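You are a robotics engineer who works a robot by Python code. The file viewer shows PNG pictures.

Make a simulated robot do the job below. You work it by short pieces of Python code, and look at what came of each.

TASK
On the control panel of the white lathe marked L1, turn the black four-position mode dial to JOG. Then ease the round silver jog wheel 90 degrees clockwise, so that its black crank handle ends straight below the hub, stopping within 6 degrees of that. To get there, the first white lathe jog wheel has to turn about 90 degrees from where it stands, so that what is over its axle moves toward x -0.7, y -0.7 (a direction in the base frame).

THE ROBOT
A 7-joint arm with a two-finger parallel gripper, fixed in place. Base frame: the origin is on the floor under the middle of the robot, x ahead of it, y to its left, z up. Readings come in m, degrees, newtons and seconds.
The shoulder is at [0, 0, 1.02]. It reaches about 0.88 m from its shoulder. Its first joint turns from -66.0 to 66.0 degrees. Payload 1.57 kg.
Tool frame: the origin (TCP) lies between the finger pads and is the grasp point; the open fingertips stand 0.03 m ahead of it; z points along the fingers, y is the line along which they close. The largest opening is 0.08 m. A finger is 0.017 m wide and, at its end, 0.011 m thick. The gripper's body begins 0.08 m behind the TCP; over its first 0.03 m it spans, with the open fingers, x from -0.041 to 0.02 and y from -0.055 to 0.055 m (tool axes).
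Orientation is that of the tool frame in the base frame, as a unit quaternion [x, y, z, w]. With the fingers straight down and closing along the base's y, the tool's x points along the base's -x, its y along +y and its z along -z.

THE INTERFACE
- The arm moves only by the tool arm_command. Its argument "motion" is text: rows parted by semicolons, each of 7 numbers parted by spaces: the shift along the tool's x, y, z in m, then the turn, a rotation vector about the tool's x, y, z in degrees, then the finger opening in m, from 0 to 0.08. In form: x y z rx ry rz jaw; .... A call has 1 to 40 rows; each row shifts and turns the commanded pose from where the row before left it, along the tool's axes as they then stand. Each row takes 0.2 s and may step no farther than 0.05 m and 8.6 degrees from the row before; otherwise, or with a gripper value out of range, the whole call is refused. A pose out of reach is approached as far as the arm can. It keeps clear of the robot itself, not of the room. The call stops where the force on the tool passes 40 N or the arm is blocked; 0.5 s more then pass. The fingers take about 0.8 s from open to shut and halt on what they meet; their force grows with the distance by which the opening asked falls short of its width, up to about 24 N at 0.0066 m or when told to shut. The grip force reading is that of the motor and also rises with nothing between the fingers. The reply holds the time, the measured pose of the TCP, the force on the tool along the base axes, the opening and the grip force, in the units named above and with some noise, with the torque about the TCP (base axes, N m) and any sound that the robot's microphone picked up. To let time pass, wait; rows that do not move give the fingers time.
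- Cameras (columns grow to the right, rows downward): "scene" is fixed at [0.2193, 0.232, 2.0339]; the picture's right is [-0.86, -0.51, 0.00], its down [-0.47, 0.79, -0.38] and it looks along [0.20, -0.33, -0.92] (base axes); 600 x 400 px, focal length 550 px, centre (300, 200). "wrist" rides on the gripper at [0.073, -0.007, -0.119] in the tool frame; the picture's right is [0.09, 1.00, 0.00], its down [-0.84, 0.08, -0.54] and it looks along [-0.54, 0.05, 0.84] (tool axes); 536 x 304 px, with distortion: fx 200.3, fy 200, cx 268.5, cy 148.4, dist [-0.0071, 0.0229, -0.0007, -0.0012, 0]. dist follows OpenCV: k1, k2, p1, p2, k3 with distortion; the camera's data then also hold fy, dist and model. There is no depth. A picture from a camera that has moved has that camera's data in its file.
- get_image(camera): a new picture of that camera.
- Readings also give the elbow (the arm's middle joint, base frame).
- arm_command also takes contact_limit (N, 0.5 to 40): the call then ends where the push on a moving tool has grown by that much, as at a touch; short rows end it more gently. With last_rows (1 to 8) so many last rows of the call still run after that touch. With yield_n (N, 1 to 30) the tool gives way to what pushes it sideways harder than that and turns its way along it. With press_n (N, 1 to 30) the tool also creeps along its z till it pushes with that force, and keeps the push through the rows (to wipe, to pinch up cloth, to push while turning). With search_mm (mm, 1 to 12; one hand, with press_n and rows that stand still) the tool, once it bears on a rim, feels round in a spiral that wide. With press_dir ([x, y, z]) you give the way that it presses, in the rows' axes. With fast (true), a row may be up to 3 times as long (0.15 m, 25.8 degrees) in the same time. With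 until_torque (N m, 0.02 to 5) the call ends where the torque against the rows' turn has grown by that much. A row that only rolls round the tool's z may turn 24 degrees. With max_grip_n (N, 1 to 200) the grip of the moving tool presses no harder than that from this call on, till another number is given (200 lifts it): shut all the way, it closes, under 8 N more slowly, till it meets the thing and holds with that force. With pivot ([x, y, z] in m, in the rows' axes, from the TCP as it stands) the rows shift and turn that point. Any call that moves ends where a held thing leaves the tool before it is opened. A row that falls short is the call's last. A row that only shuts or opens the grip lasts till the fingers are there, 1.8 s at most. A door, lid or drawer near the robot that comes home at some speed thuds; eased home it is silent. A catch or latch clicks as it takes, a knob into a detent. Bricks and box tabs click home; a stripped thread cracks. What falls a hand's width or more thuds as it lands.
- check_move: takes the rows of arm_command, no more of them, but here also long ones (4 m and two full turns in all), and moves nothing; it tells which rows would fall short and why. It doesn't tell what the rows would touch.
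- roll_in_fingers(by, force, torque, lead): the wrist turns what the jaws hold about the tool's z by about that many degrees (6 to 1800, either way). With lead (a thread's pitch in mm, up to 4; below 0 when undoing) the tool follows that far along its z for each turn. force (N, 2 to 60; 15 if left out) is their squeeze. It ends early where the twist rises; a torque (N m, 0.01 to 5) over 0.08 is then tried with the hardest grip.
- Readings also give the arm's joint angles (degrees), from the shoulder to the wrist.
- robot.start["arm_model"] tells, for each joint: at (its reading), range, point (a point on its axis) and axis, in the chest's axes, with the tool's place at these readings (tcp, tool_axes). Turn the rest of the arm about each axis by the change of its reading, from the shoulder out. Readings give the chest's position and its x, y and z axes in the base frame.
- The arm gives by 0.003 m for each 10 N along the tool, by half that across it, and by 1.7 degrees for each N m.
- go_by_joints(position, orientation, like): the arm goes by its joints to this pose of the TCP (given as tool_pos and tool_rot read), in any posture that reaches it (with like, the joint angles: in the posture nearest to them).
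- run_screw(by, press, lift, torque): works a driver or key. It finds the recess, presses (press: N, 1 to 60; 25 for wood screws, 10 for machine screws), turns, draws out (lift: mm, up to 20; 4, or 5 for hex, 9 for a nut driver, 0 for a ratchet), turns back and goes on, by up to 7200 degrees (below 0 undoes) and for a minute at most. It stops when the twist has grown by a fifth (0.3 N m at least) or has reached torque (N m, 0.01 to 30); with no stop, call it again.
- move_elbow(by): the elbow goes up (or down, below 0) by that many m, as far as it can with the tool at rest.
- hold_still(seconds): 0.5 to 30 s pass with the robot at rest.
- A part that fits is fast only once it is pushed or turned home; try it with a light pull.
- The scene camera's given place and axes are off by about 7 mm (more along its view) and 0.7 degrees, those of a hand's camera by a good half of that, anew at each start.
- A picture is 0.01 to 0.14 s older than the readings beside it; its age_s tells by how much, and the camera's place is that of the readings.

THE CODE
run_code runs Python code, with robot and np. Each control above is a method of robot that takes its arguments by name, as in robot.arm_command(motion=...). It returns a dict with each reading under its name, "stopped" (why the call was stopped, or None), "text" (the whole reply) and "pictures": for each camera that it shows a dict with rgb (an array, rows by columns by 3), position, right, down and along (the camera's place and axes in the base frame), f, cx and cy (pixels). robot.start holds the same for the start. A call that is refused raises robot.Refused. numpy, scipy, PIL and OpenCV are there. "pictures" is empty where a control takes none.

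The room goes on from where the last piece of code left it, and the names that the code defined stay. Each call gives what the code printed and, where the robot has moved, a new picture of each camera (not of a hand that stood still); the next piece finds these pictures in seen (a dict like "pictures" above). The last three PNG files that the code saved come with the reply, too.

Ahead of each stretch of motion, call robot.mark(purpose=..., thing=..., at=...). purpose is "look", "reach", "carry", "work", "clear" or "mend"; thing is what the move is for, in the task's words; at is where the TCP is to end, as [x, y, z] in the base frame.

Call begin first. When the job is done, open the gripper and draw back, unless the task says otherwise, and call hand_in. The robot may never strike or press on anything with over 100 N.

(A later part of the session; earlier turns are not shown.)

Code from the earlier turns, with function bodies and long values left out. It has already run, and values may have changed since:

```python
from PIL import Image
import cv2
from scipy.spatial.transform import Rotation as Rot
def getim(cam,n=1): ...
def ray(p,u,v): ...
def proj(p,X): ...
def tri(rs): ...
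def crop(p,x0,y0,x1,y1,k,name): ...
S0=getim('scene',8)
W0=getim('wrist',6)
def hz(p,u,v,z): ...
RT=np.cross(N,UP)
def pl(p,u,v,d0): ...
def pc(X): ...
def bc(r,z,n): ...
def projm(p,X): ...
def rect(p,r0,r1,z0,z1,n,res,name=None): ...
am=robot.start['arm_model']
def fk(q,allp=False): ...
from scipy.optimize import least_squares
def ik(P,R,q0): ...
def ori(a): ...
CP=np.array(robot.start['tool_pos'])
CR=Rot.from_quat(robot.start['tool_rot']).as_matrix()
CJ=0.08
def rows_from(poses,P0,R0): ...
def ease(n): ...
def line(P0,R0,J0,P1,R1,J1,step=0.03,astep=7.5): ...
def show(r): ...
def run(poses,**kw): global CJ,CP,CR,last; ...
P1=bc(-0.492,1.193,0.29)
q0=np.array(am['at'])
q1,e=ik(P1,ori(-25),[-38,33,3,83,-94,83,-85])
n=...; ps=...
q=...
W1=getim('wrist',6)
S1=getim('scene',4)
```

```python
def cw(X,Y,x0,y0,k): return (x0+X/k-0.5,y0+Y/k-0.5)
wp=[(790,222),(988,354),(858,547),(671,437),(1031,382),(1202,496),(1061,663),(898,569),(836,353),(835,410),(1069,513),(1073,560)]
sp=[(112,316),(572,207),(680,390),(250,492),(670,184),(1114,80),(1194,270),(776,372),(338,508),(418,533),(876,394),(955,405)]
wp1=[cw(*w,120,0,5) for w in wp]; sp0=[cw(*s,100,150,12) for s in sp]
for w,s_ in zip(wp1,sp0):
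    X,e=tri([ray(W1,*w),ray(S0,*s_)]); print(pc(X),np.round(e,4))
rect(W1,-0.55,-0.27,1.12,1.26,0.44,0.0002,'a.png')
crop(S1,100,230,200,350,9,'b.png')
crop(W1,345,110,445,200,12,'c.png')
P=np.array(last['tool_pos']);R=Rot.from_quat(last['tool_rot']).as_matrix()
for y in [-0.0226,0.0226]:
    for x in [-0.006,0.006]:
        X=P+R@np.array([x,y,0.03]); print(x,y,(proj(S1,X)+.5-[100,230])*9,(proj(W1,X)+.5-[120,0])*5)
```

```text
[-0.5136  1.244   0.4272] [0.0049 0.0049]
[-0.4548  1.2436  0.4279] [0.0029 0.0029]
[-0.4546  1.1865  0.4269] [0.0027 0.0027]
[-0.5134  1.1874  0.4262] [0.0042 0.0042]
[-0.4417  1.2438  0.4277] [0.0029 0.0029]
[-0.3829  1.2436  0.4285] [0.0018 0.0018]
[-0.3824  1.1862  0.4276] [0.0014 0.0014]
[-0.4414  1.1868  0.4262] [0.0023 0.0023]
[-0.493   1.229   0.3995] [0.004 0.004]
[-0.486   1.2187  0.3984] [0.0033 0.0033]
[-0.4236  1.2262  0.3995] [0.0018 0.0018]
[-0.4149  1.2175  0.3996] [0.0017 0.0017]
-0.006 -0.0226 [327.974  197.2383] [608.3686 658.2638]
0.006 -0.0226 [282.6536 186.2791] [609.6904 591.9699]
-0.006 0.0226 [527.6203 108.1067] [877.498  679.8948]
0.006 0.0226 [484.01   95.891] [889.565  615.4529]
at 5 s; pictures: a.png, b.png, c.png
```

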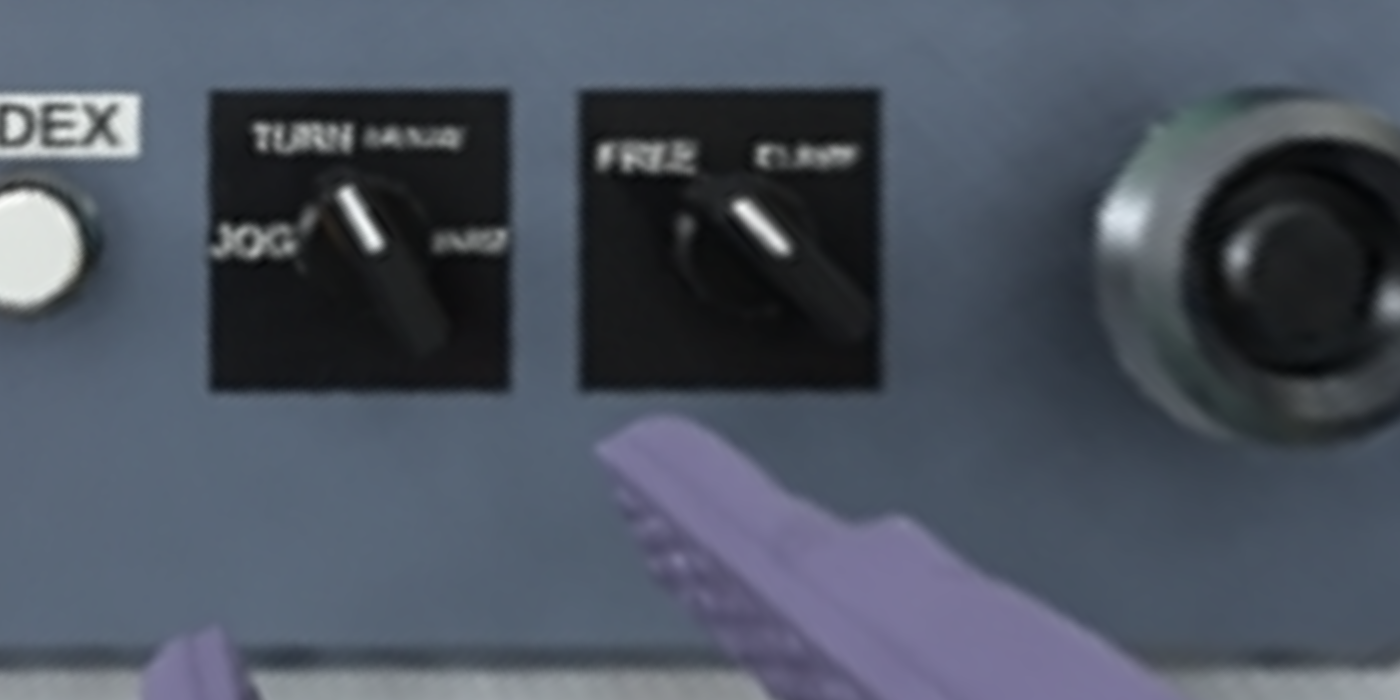

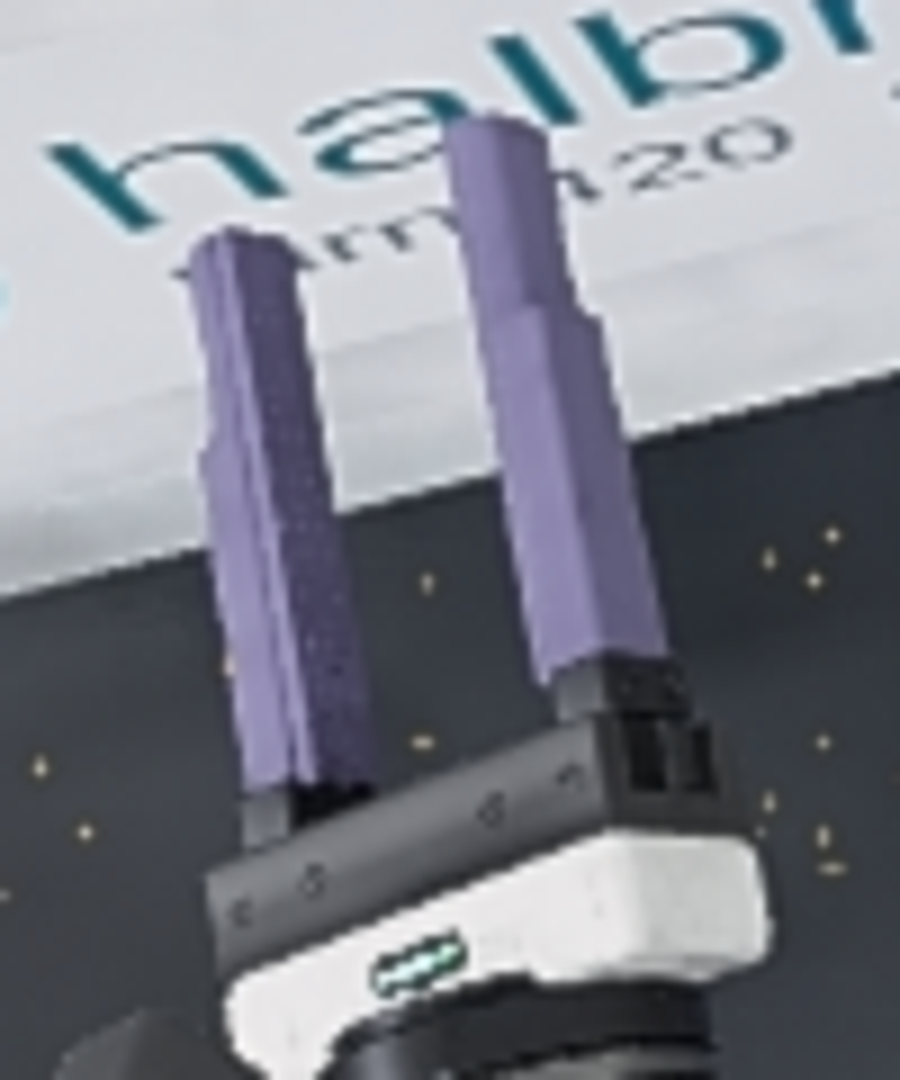

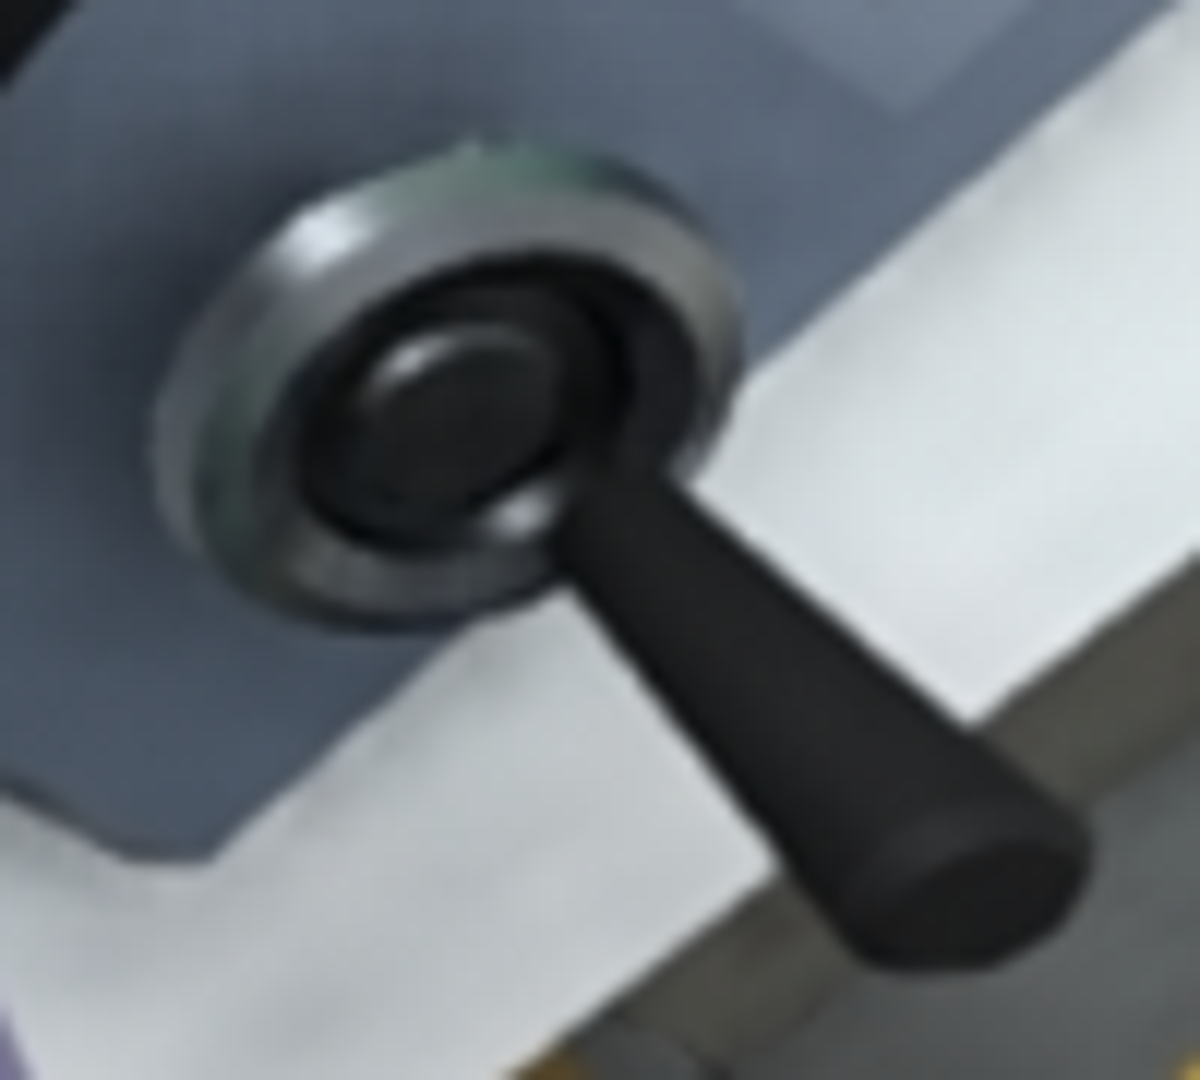

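```python
T1=(np.array(last['tool_pos']),Rot.from_quat(last['tool_rot']).as_matrix())
def adj(p,e):
    A=np.stack([p['right'],p['down'],p['along']],1); q=dict(p)
    q['position']=p['position']+A@e[:3]; B=A@Rot.from_rotvec(e[3:]).as_matrix()
    q['right'],q['down'],q['along']=B.T; return q
obs={} # name -> list of (cam, pic, uv)
names=['aTL','aTR','aBR','aBL','bTL','bTR','bBR','bBL','p1o','p1i','p2o','p2i']
for nm,w,s_ in zip(names,wp1,sp0): obs[nm]=[('w',W1,w),('s',S0,s_)]
obs['screw1']=[('w',W1,(490.5,104.5)),('s',S0,cw(547,449,190,0,5))]
obs['screw3']=[('w',W0,cw(636,313,0,0,3)),('s',S0,cw(750,582,0,0,2.5))]
obs['logo']=[('w',W0,cw(917,657,0,0,3)),('s',S0,cw(146,672,0,0,2.5)),('w',W1,(53,175))]
known=[('s',S1,cw(262,233,100,230,9),T1[0]+T1[1]@np.array([0,-0.0226,0.03])),
       ('s',S1,cw(447,124,100,230,9),T1[0]+T1[1]@np.array([0.007,0.0226,0.03])),
       ('w',W1,cw(600,581,120,0,5),T1[0]+T1[1]@np.array([0.007,-0.0226,0.03])),
       ('w',W1,cw(884,605,120,0,5),T1[0]+T1[1]@np.array([0.007,0.0226,0.03]))]
def ba():
    ks=list(obs)
    X0=np.concatenate([tri([ray(p,*uv) for c,p,uv in obs[k]])[0] for k in ks])
    def f(x):
        E={'s':x[:6],'w':x[6:12]}; r=[x[:3]/[0.005,0.005,0.008],x[3:6]/np.radians(0.5),x[6:9]/0.003,x[9:12]/np.radians(0.3)]
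        for i,k in enumerate(ks):
            for c,p,uv in obs[k]: r.append((proj(adj(p,E[c]),x[12+3*i:15+3*i])-uv)/(1.5 if k=='logo' else 0.6))
        for c,p,uv,X in known: r.append((proj(adj(p,E[c]),X)-uv)/1.0)
        return np.concatenate(r)
    s=least_squares(f,np.r_[np.zeros(12),X0],x_scale=0.01)
    print('cost',s.cost,len(s.fun),s.x[:12])
    pts={k:s.x[12+3*i:15+3*i] for i,k in enumerate(ks)}
    for k in ks: print(k,pc(pts[k]))
    return s.x[:6],s.x[6:12],pts
Es,Ew,pts=ba()
print('centre',pc(np.mean([pts[k] for k in names[:4]],0)))
```

```text
cost 6.082136158115944 82 [ 0.0006 -0.0027  0.0106  0.0014  0.0049  0.0066  0.0011  0.001  -0.0033
 -0.001  -0.0005 -0.0012]
aTL [-0.5084  1.2431  0.4322]
aTR [-0.449   1.2432  0.4326]
aBR [-0.4486  1.1837  0.4331]
aBL [-0.5084  1.1842  0.4329]
bTL [-0.4356  1.2434  0.4323]
bTR [-0.3763  1.2436  0.4323]
bBR [-0.3756  1.1843  0.4326]
bBL [-0.4353  1.1842  0.4322]
p1o [-0.4874  1.2276  0.4051]
p1i [-0.4806  1.217   0.4043]
p2o [-0.4173  1.2254  0.4045]
p2i [-0.4083  1.2164  0.4046]
screw1 [-0.1947  1.3296  0.4539]
screw3 [-0.1946  0.6977  0.4479]
logo [-0.7481  0.8402  0.459 ]
centre [-0.4786  1.2136  0.4327]
at 5 s; pictures: none, as the robot has not moved
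```

```python
P2=bc(-0.4786,1.2136,0.360)
robot.mark(purpose='reach',thing='black four-position mode dial',at=P2.tolist())
r=run(line(CP,CR,CJ,P2,ori(-30),0.034,step=0.02))
T2=(np.array(last['tool_pos']),Rot.from_quat(last['tool_rot']).as_matrix())
W2=getim('wrist',6); S2=getim('scene',4)
crop(W2,220,60,380,180,9,'a.png')
crop(S2,100,160,200,280,9,'b.png')
crop(W2,380,130,536,290,7,'c.png')
```

```text
stopped None pc [-0.4801  1.214   0.3605] z [-0.0027  0.0035  1.    ] a -30.0
time_s: 6.8
tool_pos: [0.5936, 0.0896, 1.214]
tool_rot: [0.7, -0.088, 0.564, 0.428]
contact_force: [-0.1, -0.1, 0.5]
moment: [0.04, -0.02, -0.01]
finger_gap: 0.034
grasp_force: 0.0
joint angles: [-29.3, 29.1, 7.6, 78.7, -97.3, 75.4, -93.6]
elbow: [0.1958, 0.1085, 1.3145]
joints allow a turn about the tool's z of: [270.0, -70.0]
chest position: [-0.0, -0.0009, 1.0205]
chest axes: [[1.0, 0.0, 0.0], [0.0, 1.0, 0.0], [0.0, 0.0, 1.0]]
at 7 s; pictures: scene, wrist, a.png, b.png, c.png
```

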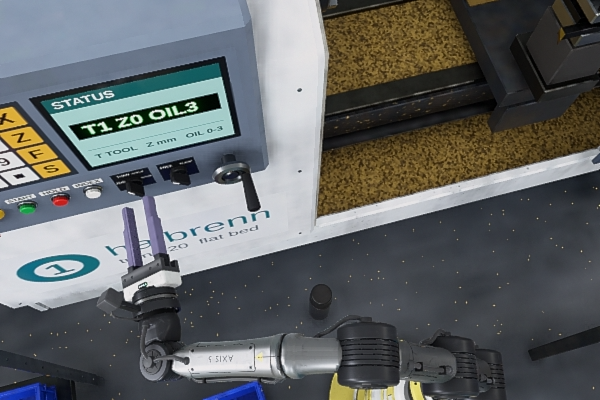

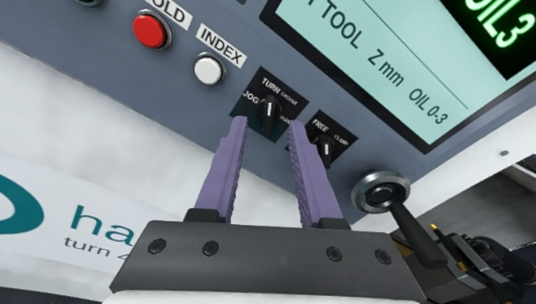

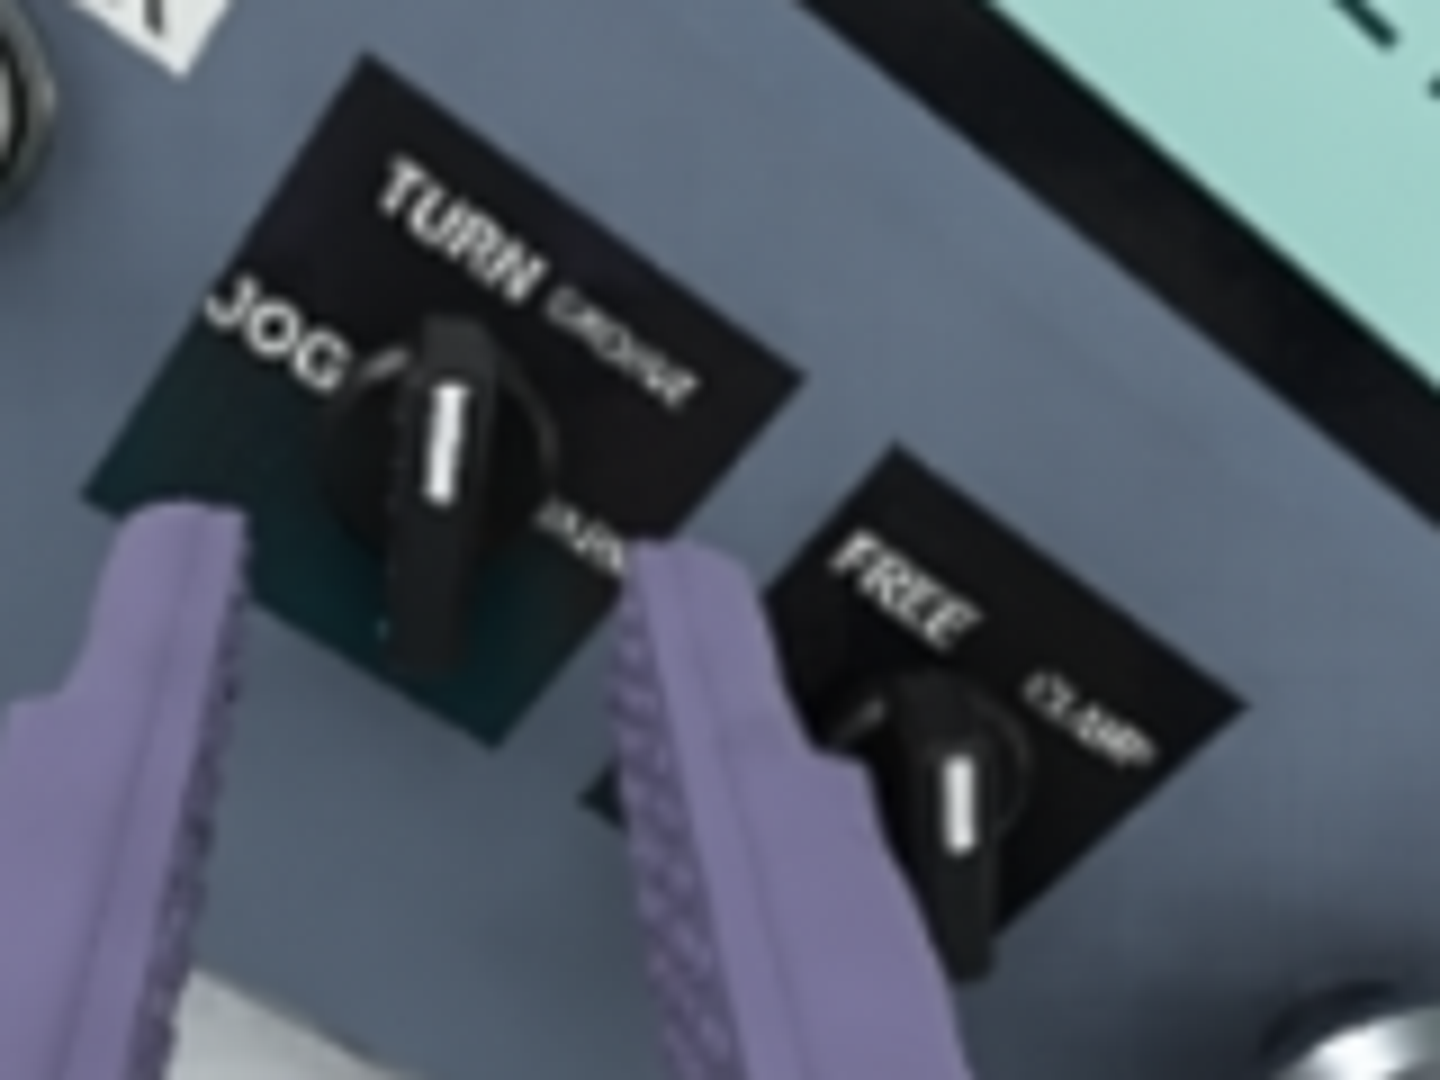

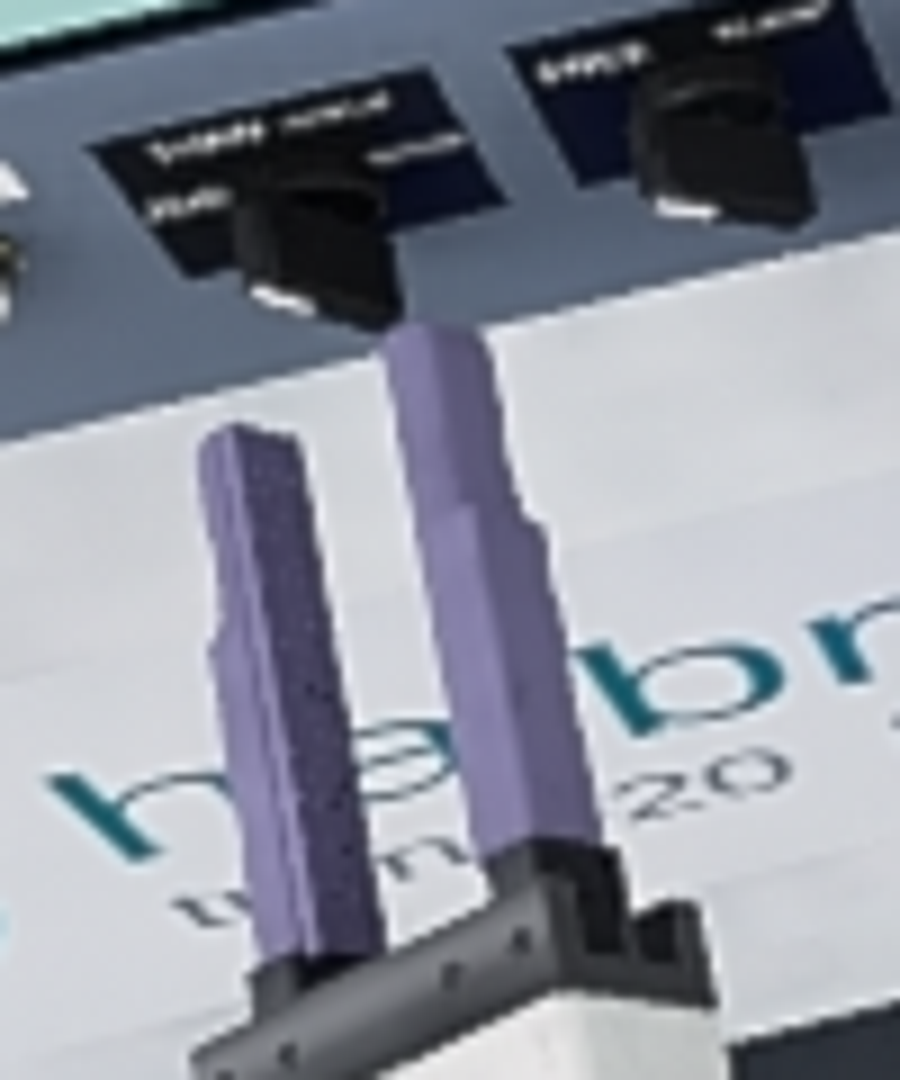

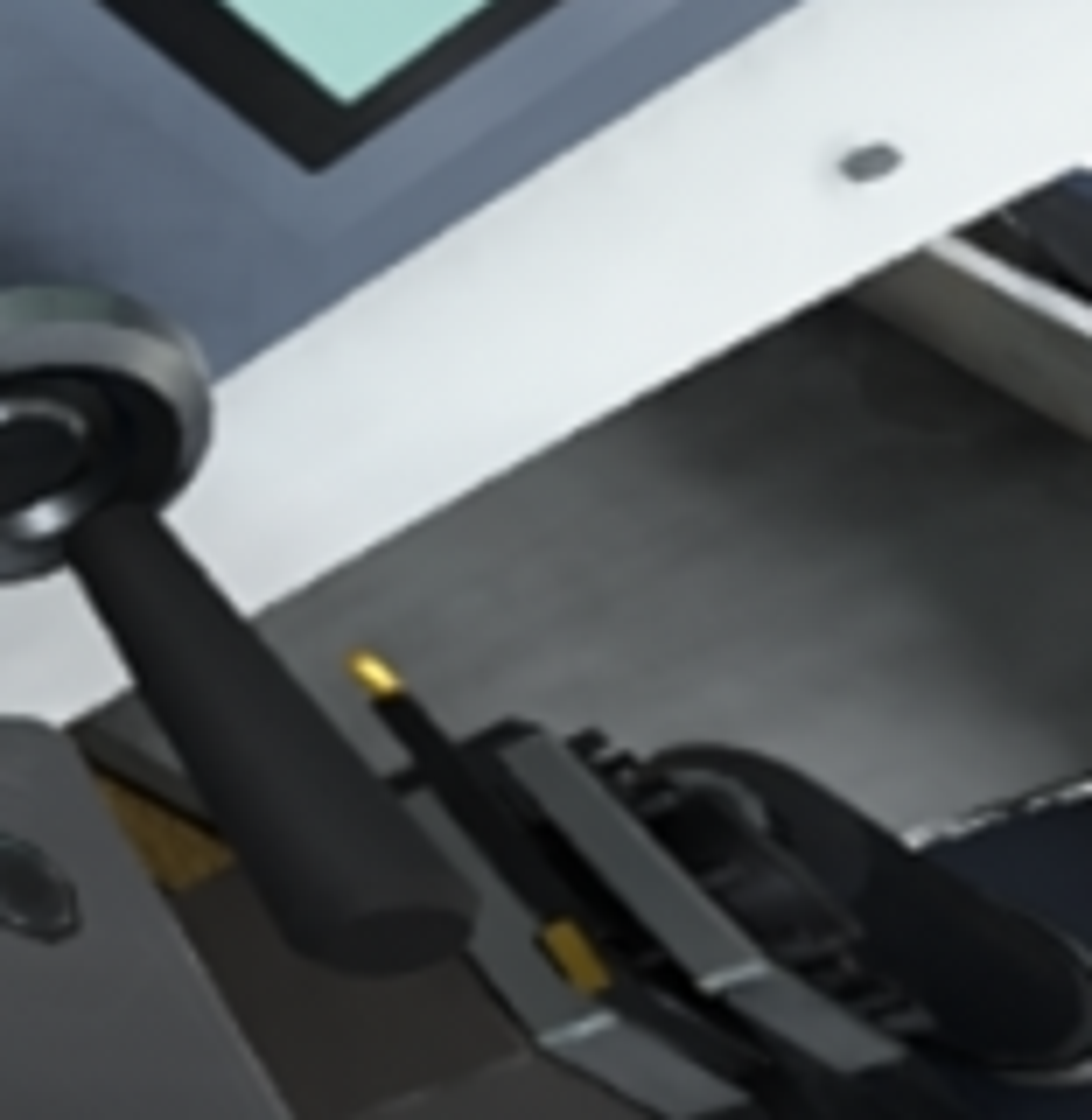

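```python
w2={'aTL':(366,50),'aTR':(808,374),'aBR':(495,751),'aBL':(80,495),'bTL':(895,438),'bTR':(1251,705),'bBL':(577,799),'p1o':(452,386),'p1i':(439,501),'p2o':(957,757),'p2i':(961,851)}
for k,v in w2.items(): obs[k].append(('w',W2,cw(*v,220,60,9)))
obs['screw1'].append(('w',W2,cw(871,162,380,130,7)))
obs['htip']=[('w',W2,cw(393,940,380,130,7)),('w',W1,cw(985,905,345,110,12)),('s',S0,cw(322,1045,190,0,5))]
known+=[('s',S2,cw(268,429,100,160,9),T2[0]+T2[1]@np.array([0,-0.017,0.03])),
       ('s',S2,cw(384,335,100,160,9),T2[0]+T2[1]@np.array([0.007,0.017,0.03])),
       ('w',W2,cw(247,514,220,60,9),T2[0]+T2[1]@np.array([0.007,-0.017,0.03])),
       ('w',W2,cw(630,542,220,60,9),T2[0]+T2[1]@np.array([0.007,0.017,0.03]))]
Es,Ew,pts=ba()
print('centre',pc(np.mean([pts[k] for k in names[:4]],0)))
ims=[]
for n in [0.4327,0.425,0.405]:
    im=rect(adj(W2,Ew),-0.5186,-0.4386,1.1736,1.2536,n,0.00016)
    im=(255*(im/255.)**0.5).astype(np.uint8)[:500,:500].copy(); cv2.drawMarker(im,(250,250),(255,0,0),0,20); cv2.circle(im,(250,250),94,(255,0,0)); ims.append(im)
Image.fromarray(np.hstack(ims)).save('a.png')
```

```text
cost 13.09671722048152 120 [-0.0008 -0.002   0.0153  0.0014  0.0045  0.0079  0.0006 -0.0005 -0.0018
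 -0.004   0.0004  0.0013]
aTL [-0.5083  1.243   0.4317]
aTR [-0.4495  1.2431  0.4321]
aBR [-0.449   1.1838  0.4325]
aBL [-0.5084  1.1843  0.4322]
bTL [-0.4363  1.2432  0.432 ]
bTR [-0.3771  1.2432  0.4316]
bBR [-0.3766  1.1842  0.4321]
bBL [-0.436   1.1841  0.4319]
p1o [-0.4873  1.2276  0.4044]
p1i [-0.481   1.2171  0.404 ]
p2o [-0.4181  1.2251  0.4043]
p2i [-0.4092  1.2163  0.4044]
screw1 [-0.1964  1.3284  0.4532]
screw3 [-0.1961  0.6928  0.4497]
logo [-0.7471  0.8428  0.4591]
htip [-0.3032  1.214   0.331 ]
centre [-0.4788  1.2135  0.4321]
at 7 s; pictures: a.png
```

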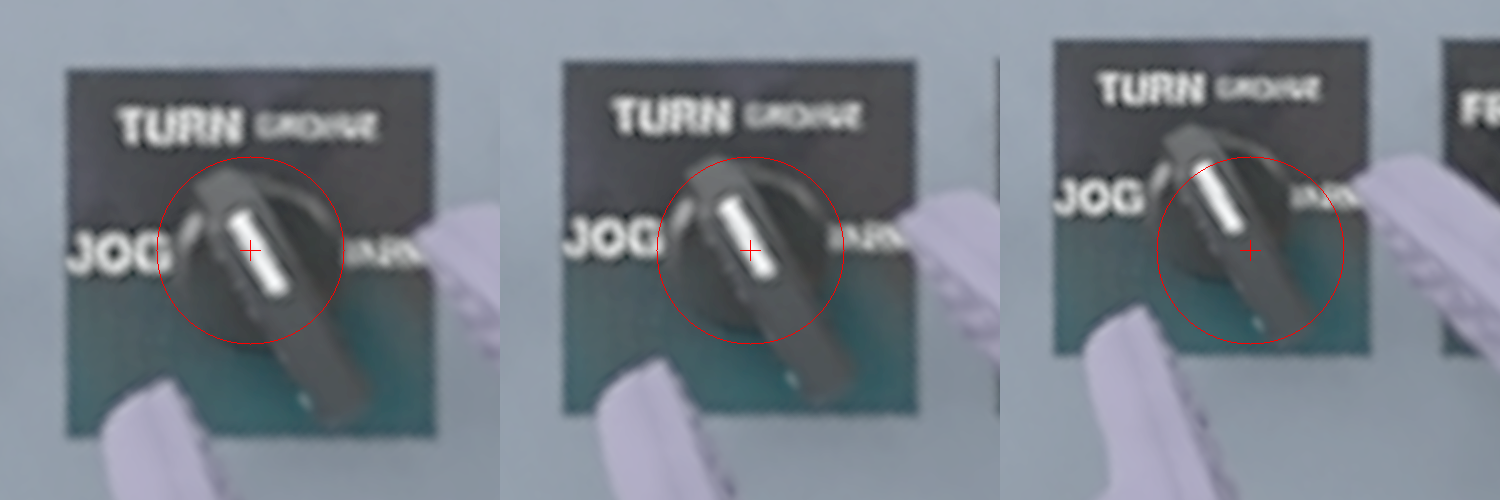

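```python
def meas(n=12):
    rs=[robot.get_image(camera='wrist') for i in range(n)]
    if 'tool_pos' not in rs[0]: rs=[last]
    return np.mean([r['tool_pos'] for r in rs],0),Rot.from_quat([r['tool_rot'] for r in rs]).mean().as_matrix(),len(rs)
Pm,Rm,k=meas(); print(k,pc(Pm),pc(CP),np.degrees(Rot.from_matrix(CR.T@Rm).as_rotvec()))
if k>1: CP,CR=Pm,Rm
DC=bc(-0.4788,1.2135,0.390)
robot.mark(purpose='reach',thing='black four-position mode dial',at=DC.tolist())
r=run(line(CP,CR,CJ,DC,ori(-30),0.024,step=0.01),contact_limit=6)
if not r['stopped']:
    r=run([(CP,CR,0.0)],max_grip_n=18)
W3=getim('wrist',4)
crop(W3,220,70,340,170,9,'a.png')
```

```text
1 [-0.4801  1.214   0.3605] [-0.4786  1.2136  0.36  ] [ 0.0327  0.2531 -0.028 ]
stopped None pc [-0.4777  1.2129  0.3893] z [-0.0027  0.0035  1.    ] a -30.0
time_s: 8.5
tool_pos: [0.6125, 0.0677, 1.2129]
tool_rot: [0.7, -0.088, 0.564, 0.428]
contact_force: [0.0, -0.8, -0.3]
moment: [0.02, 0.01, -0.01]
finger_gap: 0.0241
grasp_force: 0.0
joint angles: [-26.1, 30.6, 7.2, 76.7, -98.5, 72.4, -94.1]
elbow: [0.2057, 0.1, 1.3032]
joints allow a turn about the tool's z of: [270.0, -70.0]
chest position: [-0.0, -0.0009, 1.0205]
chest axes: [[1.0, 0.0, 0.0], [0.0, 1.0, 0.0], [0.0, 0.0, 1.0]]
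stopped None pc [-0.4778  1.2129  0.3893] z [0.0012 0.004  1.    ] a -29.9
time_s: 9.7
tool_pos: [0.6126, 0.0678, 1.2129]
tool_rot: [0.7, -0.09, 0.564, 0.429]
contact_force: [0.0, -0.4, -0.7]
mean force: [0.25, 0.3, -0.04]
moment: [-0.19, -0.12, -0.07]
finger_gap: 0.0088
grasp_force: 16.5
joint angles: [-26.2, 30.8, 7.2, 76.5, -98.4, 72.7, -94.2]
elbow: [0.2081, 0.1021, 1.3065]
joints allow a turn about the tool's z of: [270.0, -70.0]
chest position: [-0.0, -0.0009, 1.0205]
chest axes: [[1.0, 0.0, 0.0], [0.0, 1.0, 0.0], [0.0, 0.0, 1.0]]
at 10 s; pictures: scene, wrist, a.png
```

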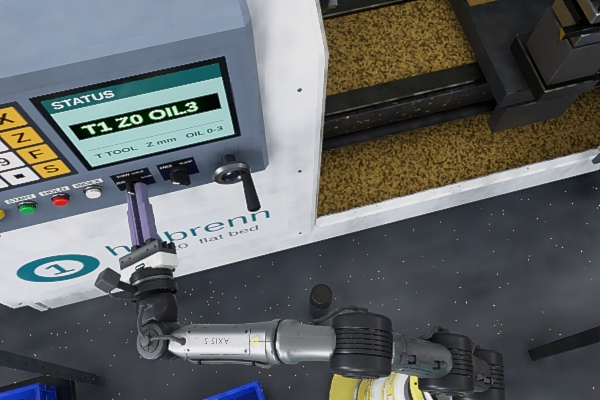

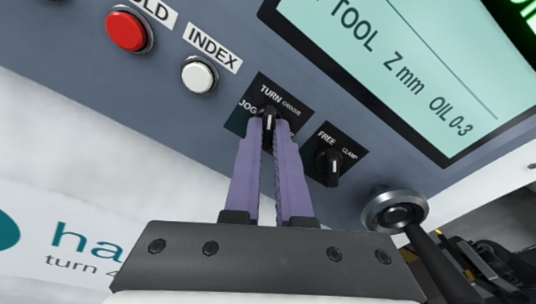

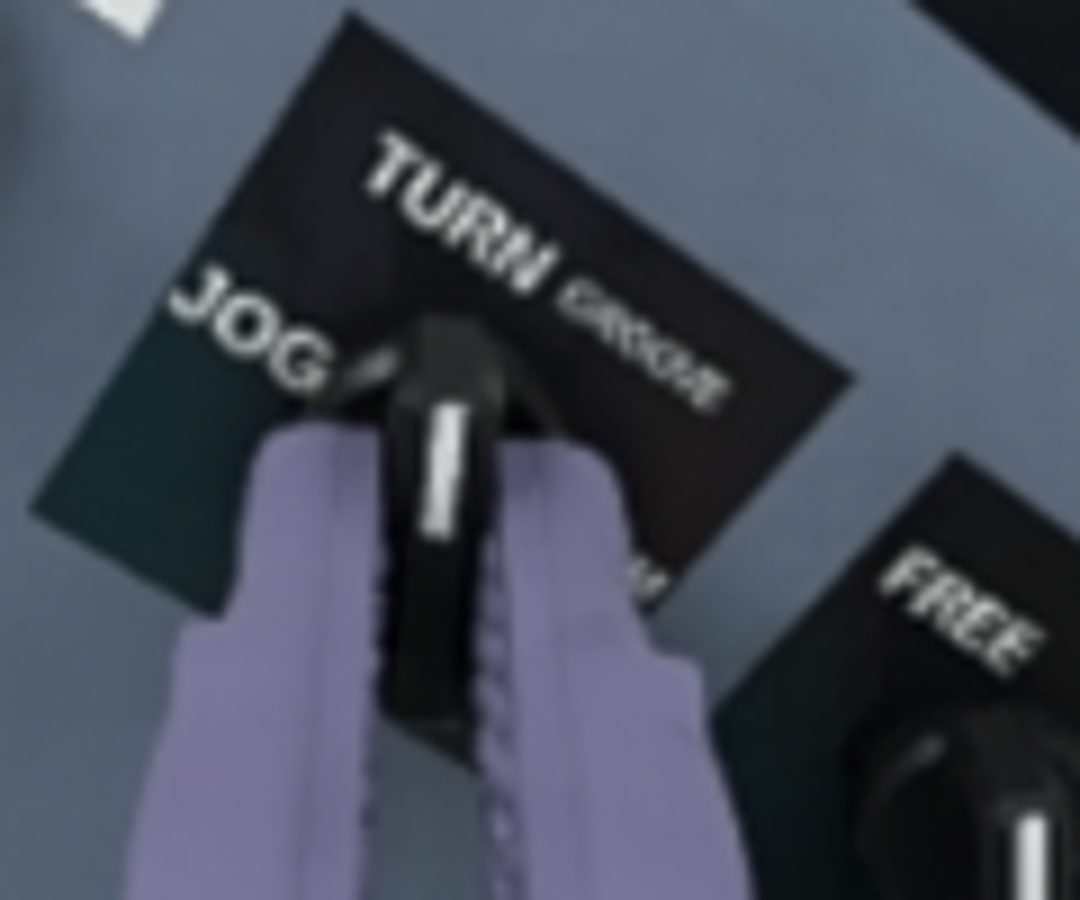

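```python
robot.mark(purpose='work',thing='black four-position mode dial',at=DC.tolist())
ps=line(CP,CR,CJ,DC,ori(-90),0.0,astep=7.5)
print(robot.check_move(motion=rows_from(ps,CP,CR))['text'])
r=run(ps,until_torque=0.7,max_grip_n=24)
W4=getim('wrist',4); S4=getim('scene',4)
crop(W4,210,60,330,170,9,'a.png')
crop(S4,100,160,200,240,9,'b.png')
```

```text
every row is in reach
stopped None pc [-0.478   1.2152  0.3887] z [0.0014 0.0013 1.    ] a -90.0
time_s: 12.2
tool_pos: [0.6123, 0.0684, 1.2152]
tool_rot: [0.652, 0.273, 0.273, 0.653]
contact_force: [-3.2, -3.6, 1.5]
moment: [-0.03, -0.11, 0.04]
finger_gap: 0.0088
grasp_force: 17.4
joint angles: [-26.1, 32.1, 4.1, 78.2, -98.2, 72.6, -154.4]
elbow: [0.209, 0.1, 1.3078]
joints allow a turn about the tool's z of: [330.0, -10.0]
chest position: [-0.0001, -0.001, 1.0205]
chest axes: [[1.0, 0.0, 0.0001], [0.0, 1.0, 0.0001], [-0.0001, -0.0001, 1.0]]
heard: click
at 12 s; pictures: scene, wrist, a.png, b.png
```

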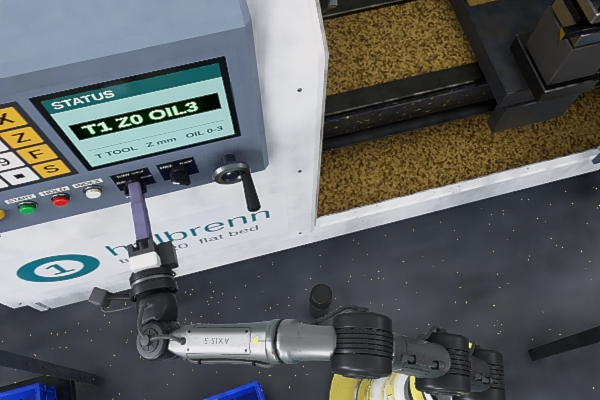

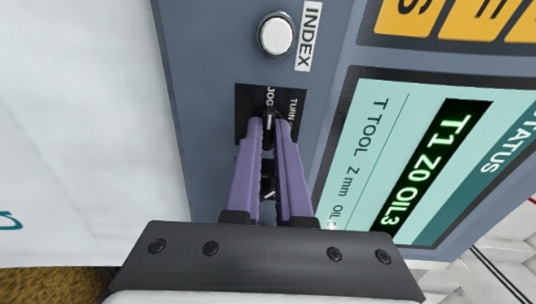

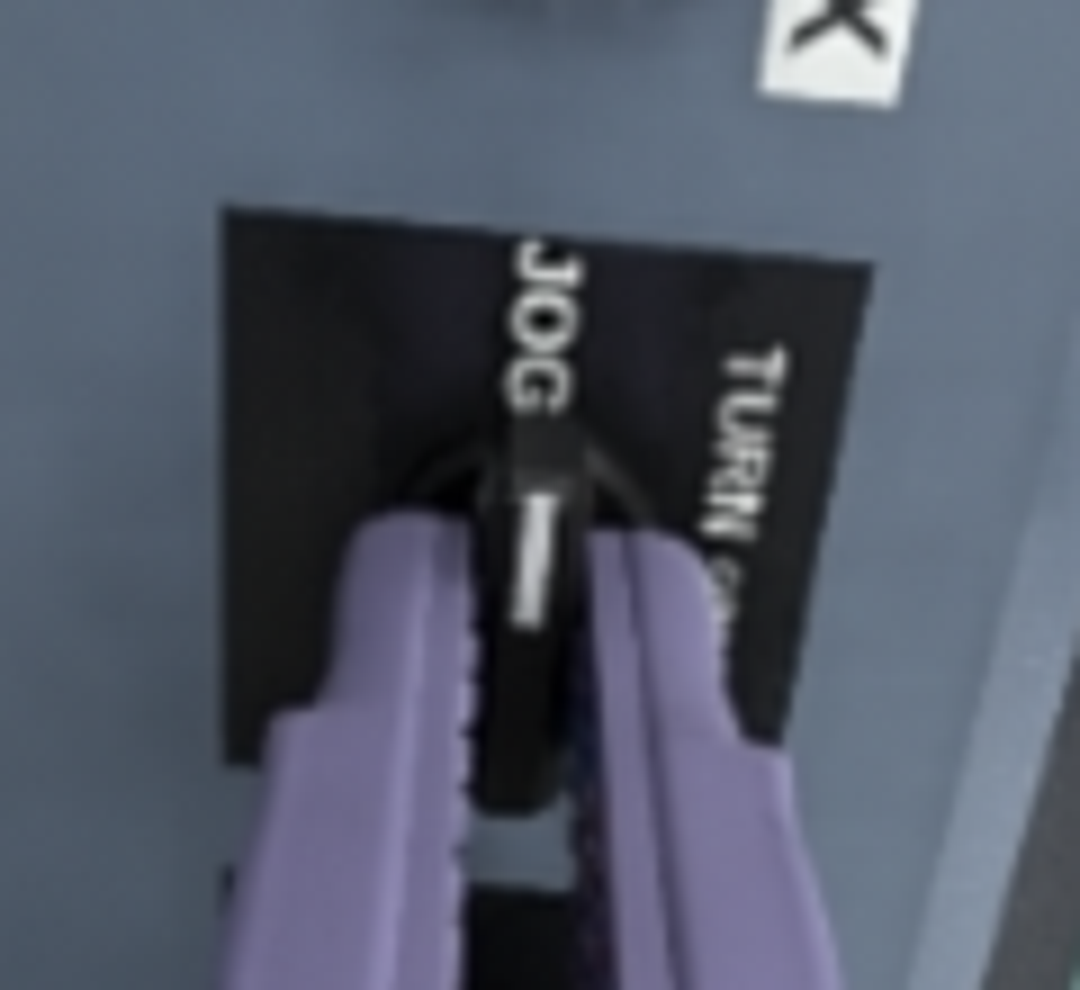

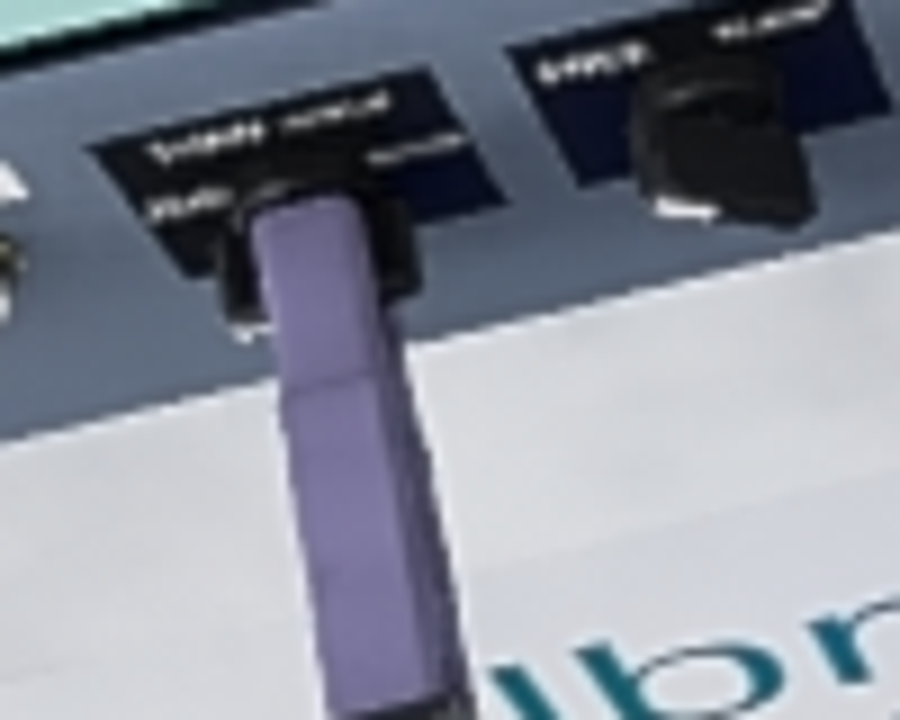

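```python
views=[adj(W1,Ew),adj(W2,Ew),adj(W3,Ew),adj(S0,Es)]
def circ(r0,z0,n,rad):
    t=np.linspace(0,2*np.pi,60); return np.array([bc(r0+rad*np.cos(a),z0+rad*np.sin(a),n) for a in t])
def overlay(views,cs,ctr,name,half=(45,55,60,35)):
    ims=[]
    for p,h in zip(views,half):
        c=proj(p,ctr).round().astype(int); k=700/(2*h)
        M=np.array([[k,0,-(c[0]-h)*k],[0,k,-(c[1]-h)*k]])
        im=cv2.warpAffine(p['rgb'],M,(700,700),flags=cv2.INTER_CUBIC); im=(255*(im/255.)**0.7).astype(np.uint8)
        for C in cs:
            for u in projm(p,C): cv2.circle(im,tuple((M@np.r_[u,1]).round().astype(int).tolist()),1,(255,0,0),-1)
        ims.append(im)
    while len(ims)%2: ims.append(ims[-1]*0)
    Image.fromarray(np.vstack([np.hstack(ims[i:i+2]) for i in range(0,len(ims),2)])).save(name)
overlay(views,[circ(-0.327,1.2135,0.397,0.030),circ(-0.327,1.2135,0.432,0.0105),circ(-0.3032,1.214,0.334,0.0105),circ(-0.3032,1.214,0.395,0.008)],bc(-0.315,1.2135,0.38),'a.png')
```

```text
at 12 s; pictures: a.png
```

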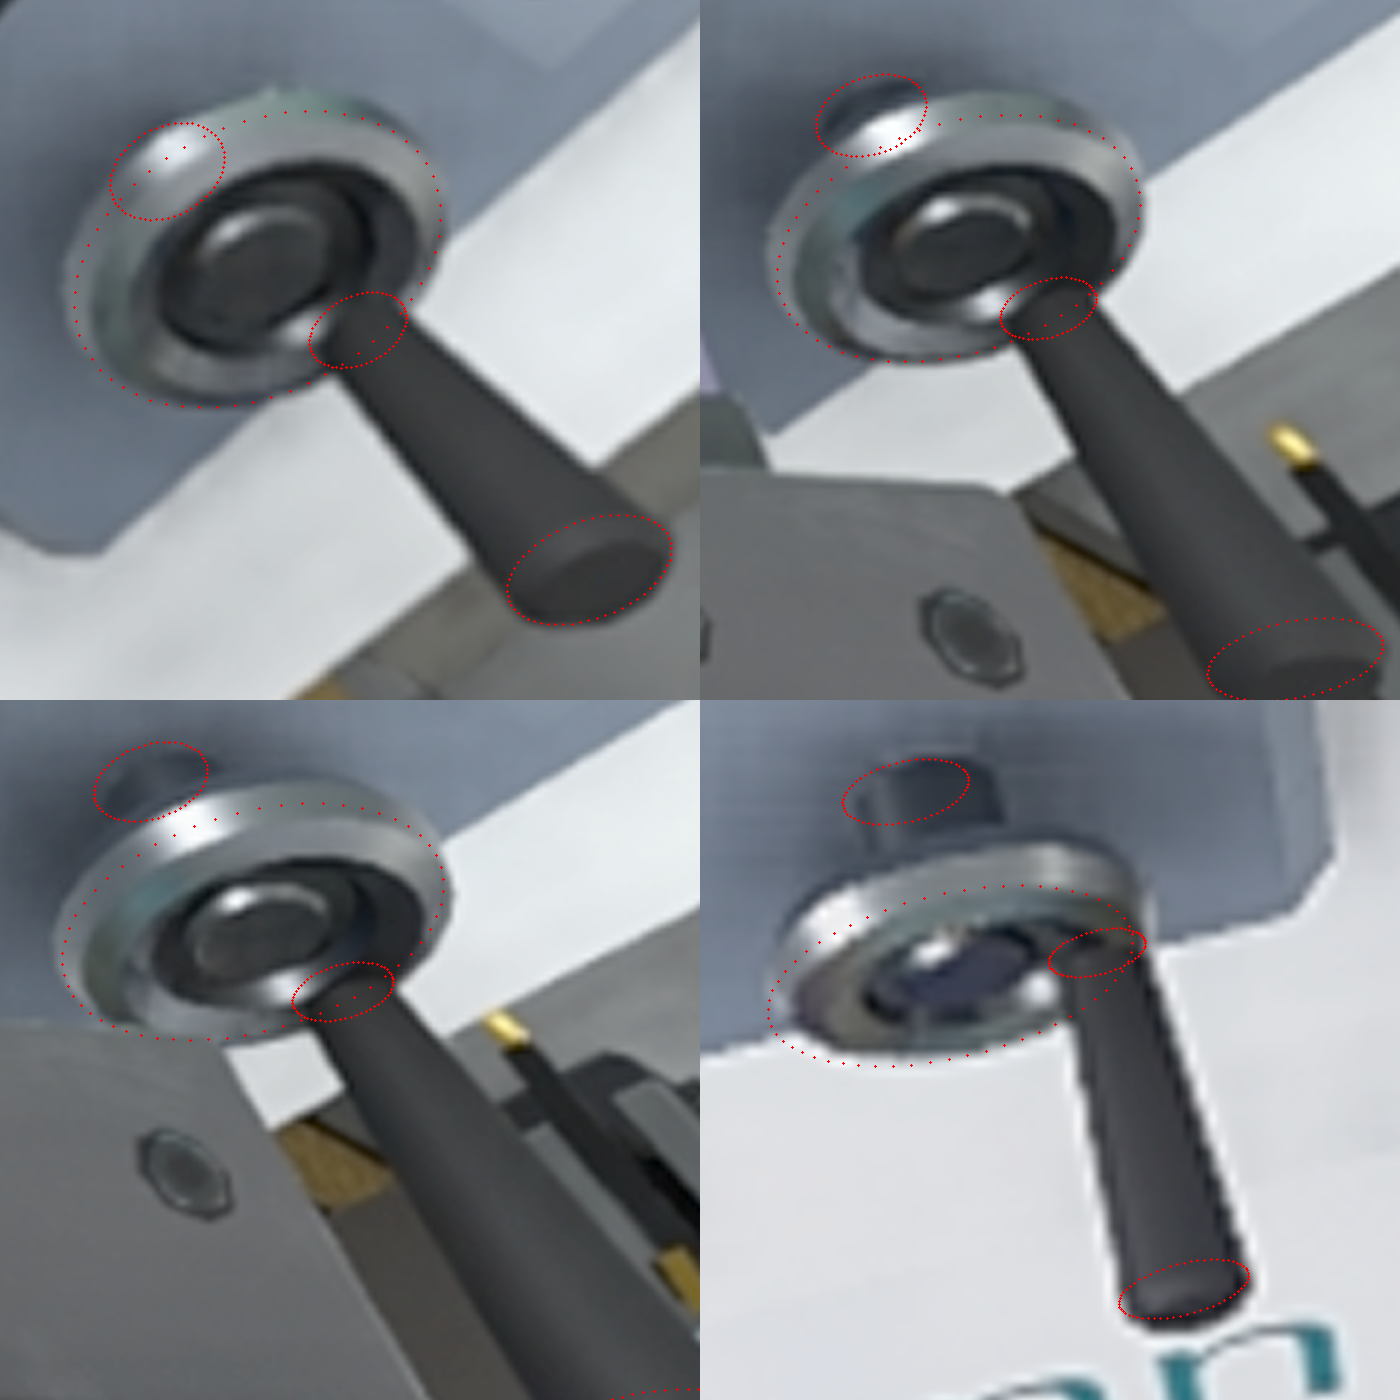

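```python
Pc=bc(-0.470,1.2135,0.352)
robot.mark(purpose='clear',thing='black four-position mode dial',at=Pc.tolist())
r=run([(CP,CR,0.022)]+line(CP,CR,CJ,Pc,ori(-90),0.052,step=0.02))
W5=getim('wrist',4)
crop(W5,210,50,330,170,8,'c.png')
PH=bc(-0.3035,1.2135,0.346)
if not r['stopped'] and r['finger_gap']>0.048:
    ps=line(CP,CR,CJ,PH,ori(-90),0.052,step=0.03)
    t=robot.check_move(motion=rows_from(ps,CP,CR))['text']; print(t)
    if 'every row' in t:
        robot.mark(purpose='reach',thing='black crank handle of the jog wheel',at=PH.tolist())
        r=run(ps)
T6=(np.array(last['tool_pos']),Rot.from_quat(last['tool_rot']).as_matrix())
W6=getim('wrist',6); S6=getim('scene',4)
crop(W6,190,50,350,220,7,'a.png')
overlay([adj(W6,Ew),adj(S6,Es)],[circ(-0.3257,1.214,0.402,0.0315),circ(-0.3257,1.214,0.397,0.010),circ(-0.303,1.214,0.334,0.0105),circ(-0.303,1.214,0.395,0.008)],bc(-0.315,1.2135,0.37),'b.png',half=(65,40))
```

```text
stopped None pc [-0.4702  1.2144  0.3508] z [-0.0005  0.0032  1.    ] a -90.0
time_s: 13.9
tool_pos: [0.5798, 0.0894, 1.2144]
tool_rot: [0.651, 0.273, 0.274, 0.653]
contact_force: [-0.8, -0.2, -0.3]
moment: [-0.01, -0.03, -0.01]
finger_gap: 0.0519
grasp_force: 0.1
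joint angles: [-30.1, 28.6, 5.5, 82.6, -97.1, 76.3, -152.5]
elbow: [0.1852, 0.1068, 1.3208]
joints allow a turn about the tool's z of: [330.0, -20.0]
chest position: [-0.0, -0.0009, 1.0205]
chest axes: [[1.0, 0.0, 0.0], [0.0, 1.0, 0.0], [0.0, 0.0, 1.0]]
every row is in reach
stopped None pc [-0.3034  1.2131  0.3461] z [-0.0036  0.0008  1.    ] a -90.1
time_s: 16.0
tool_pos: [0.4595, -0.0263, 1.2131]
tool_rot: [0.651, 0.275, 0.274, 0.652]
contact_force: [0.0, -0.2, -0.5]
moment: [0.02, 0.01, 0.04]
finger_gap: 0.0519
grasp_force: 0.1
joint angles: [-23.1, 2.4, 13.1, 113.9, -104.8, 72.8, -138.4]
elbow: [0.0761, 0.0347, 1.3753]
joints allow a turn about the tool's z of: [320.0, -30.0]
chest position: [-0.0, -0.0009, 1.0205]
chest axes: [[1.0, 0.0, 0.0], [0.0, 1.0, 0.0], [0.0, 0.0, 1.0]]
at 16 s; pictures: scene, wrist, c.png, a.png, b.png
```

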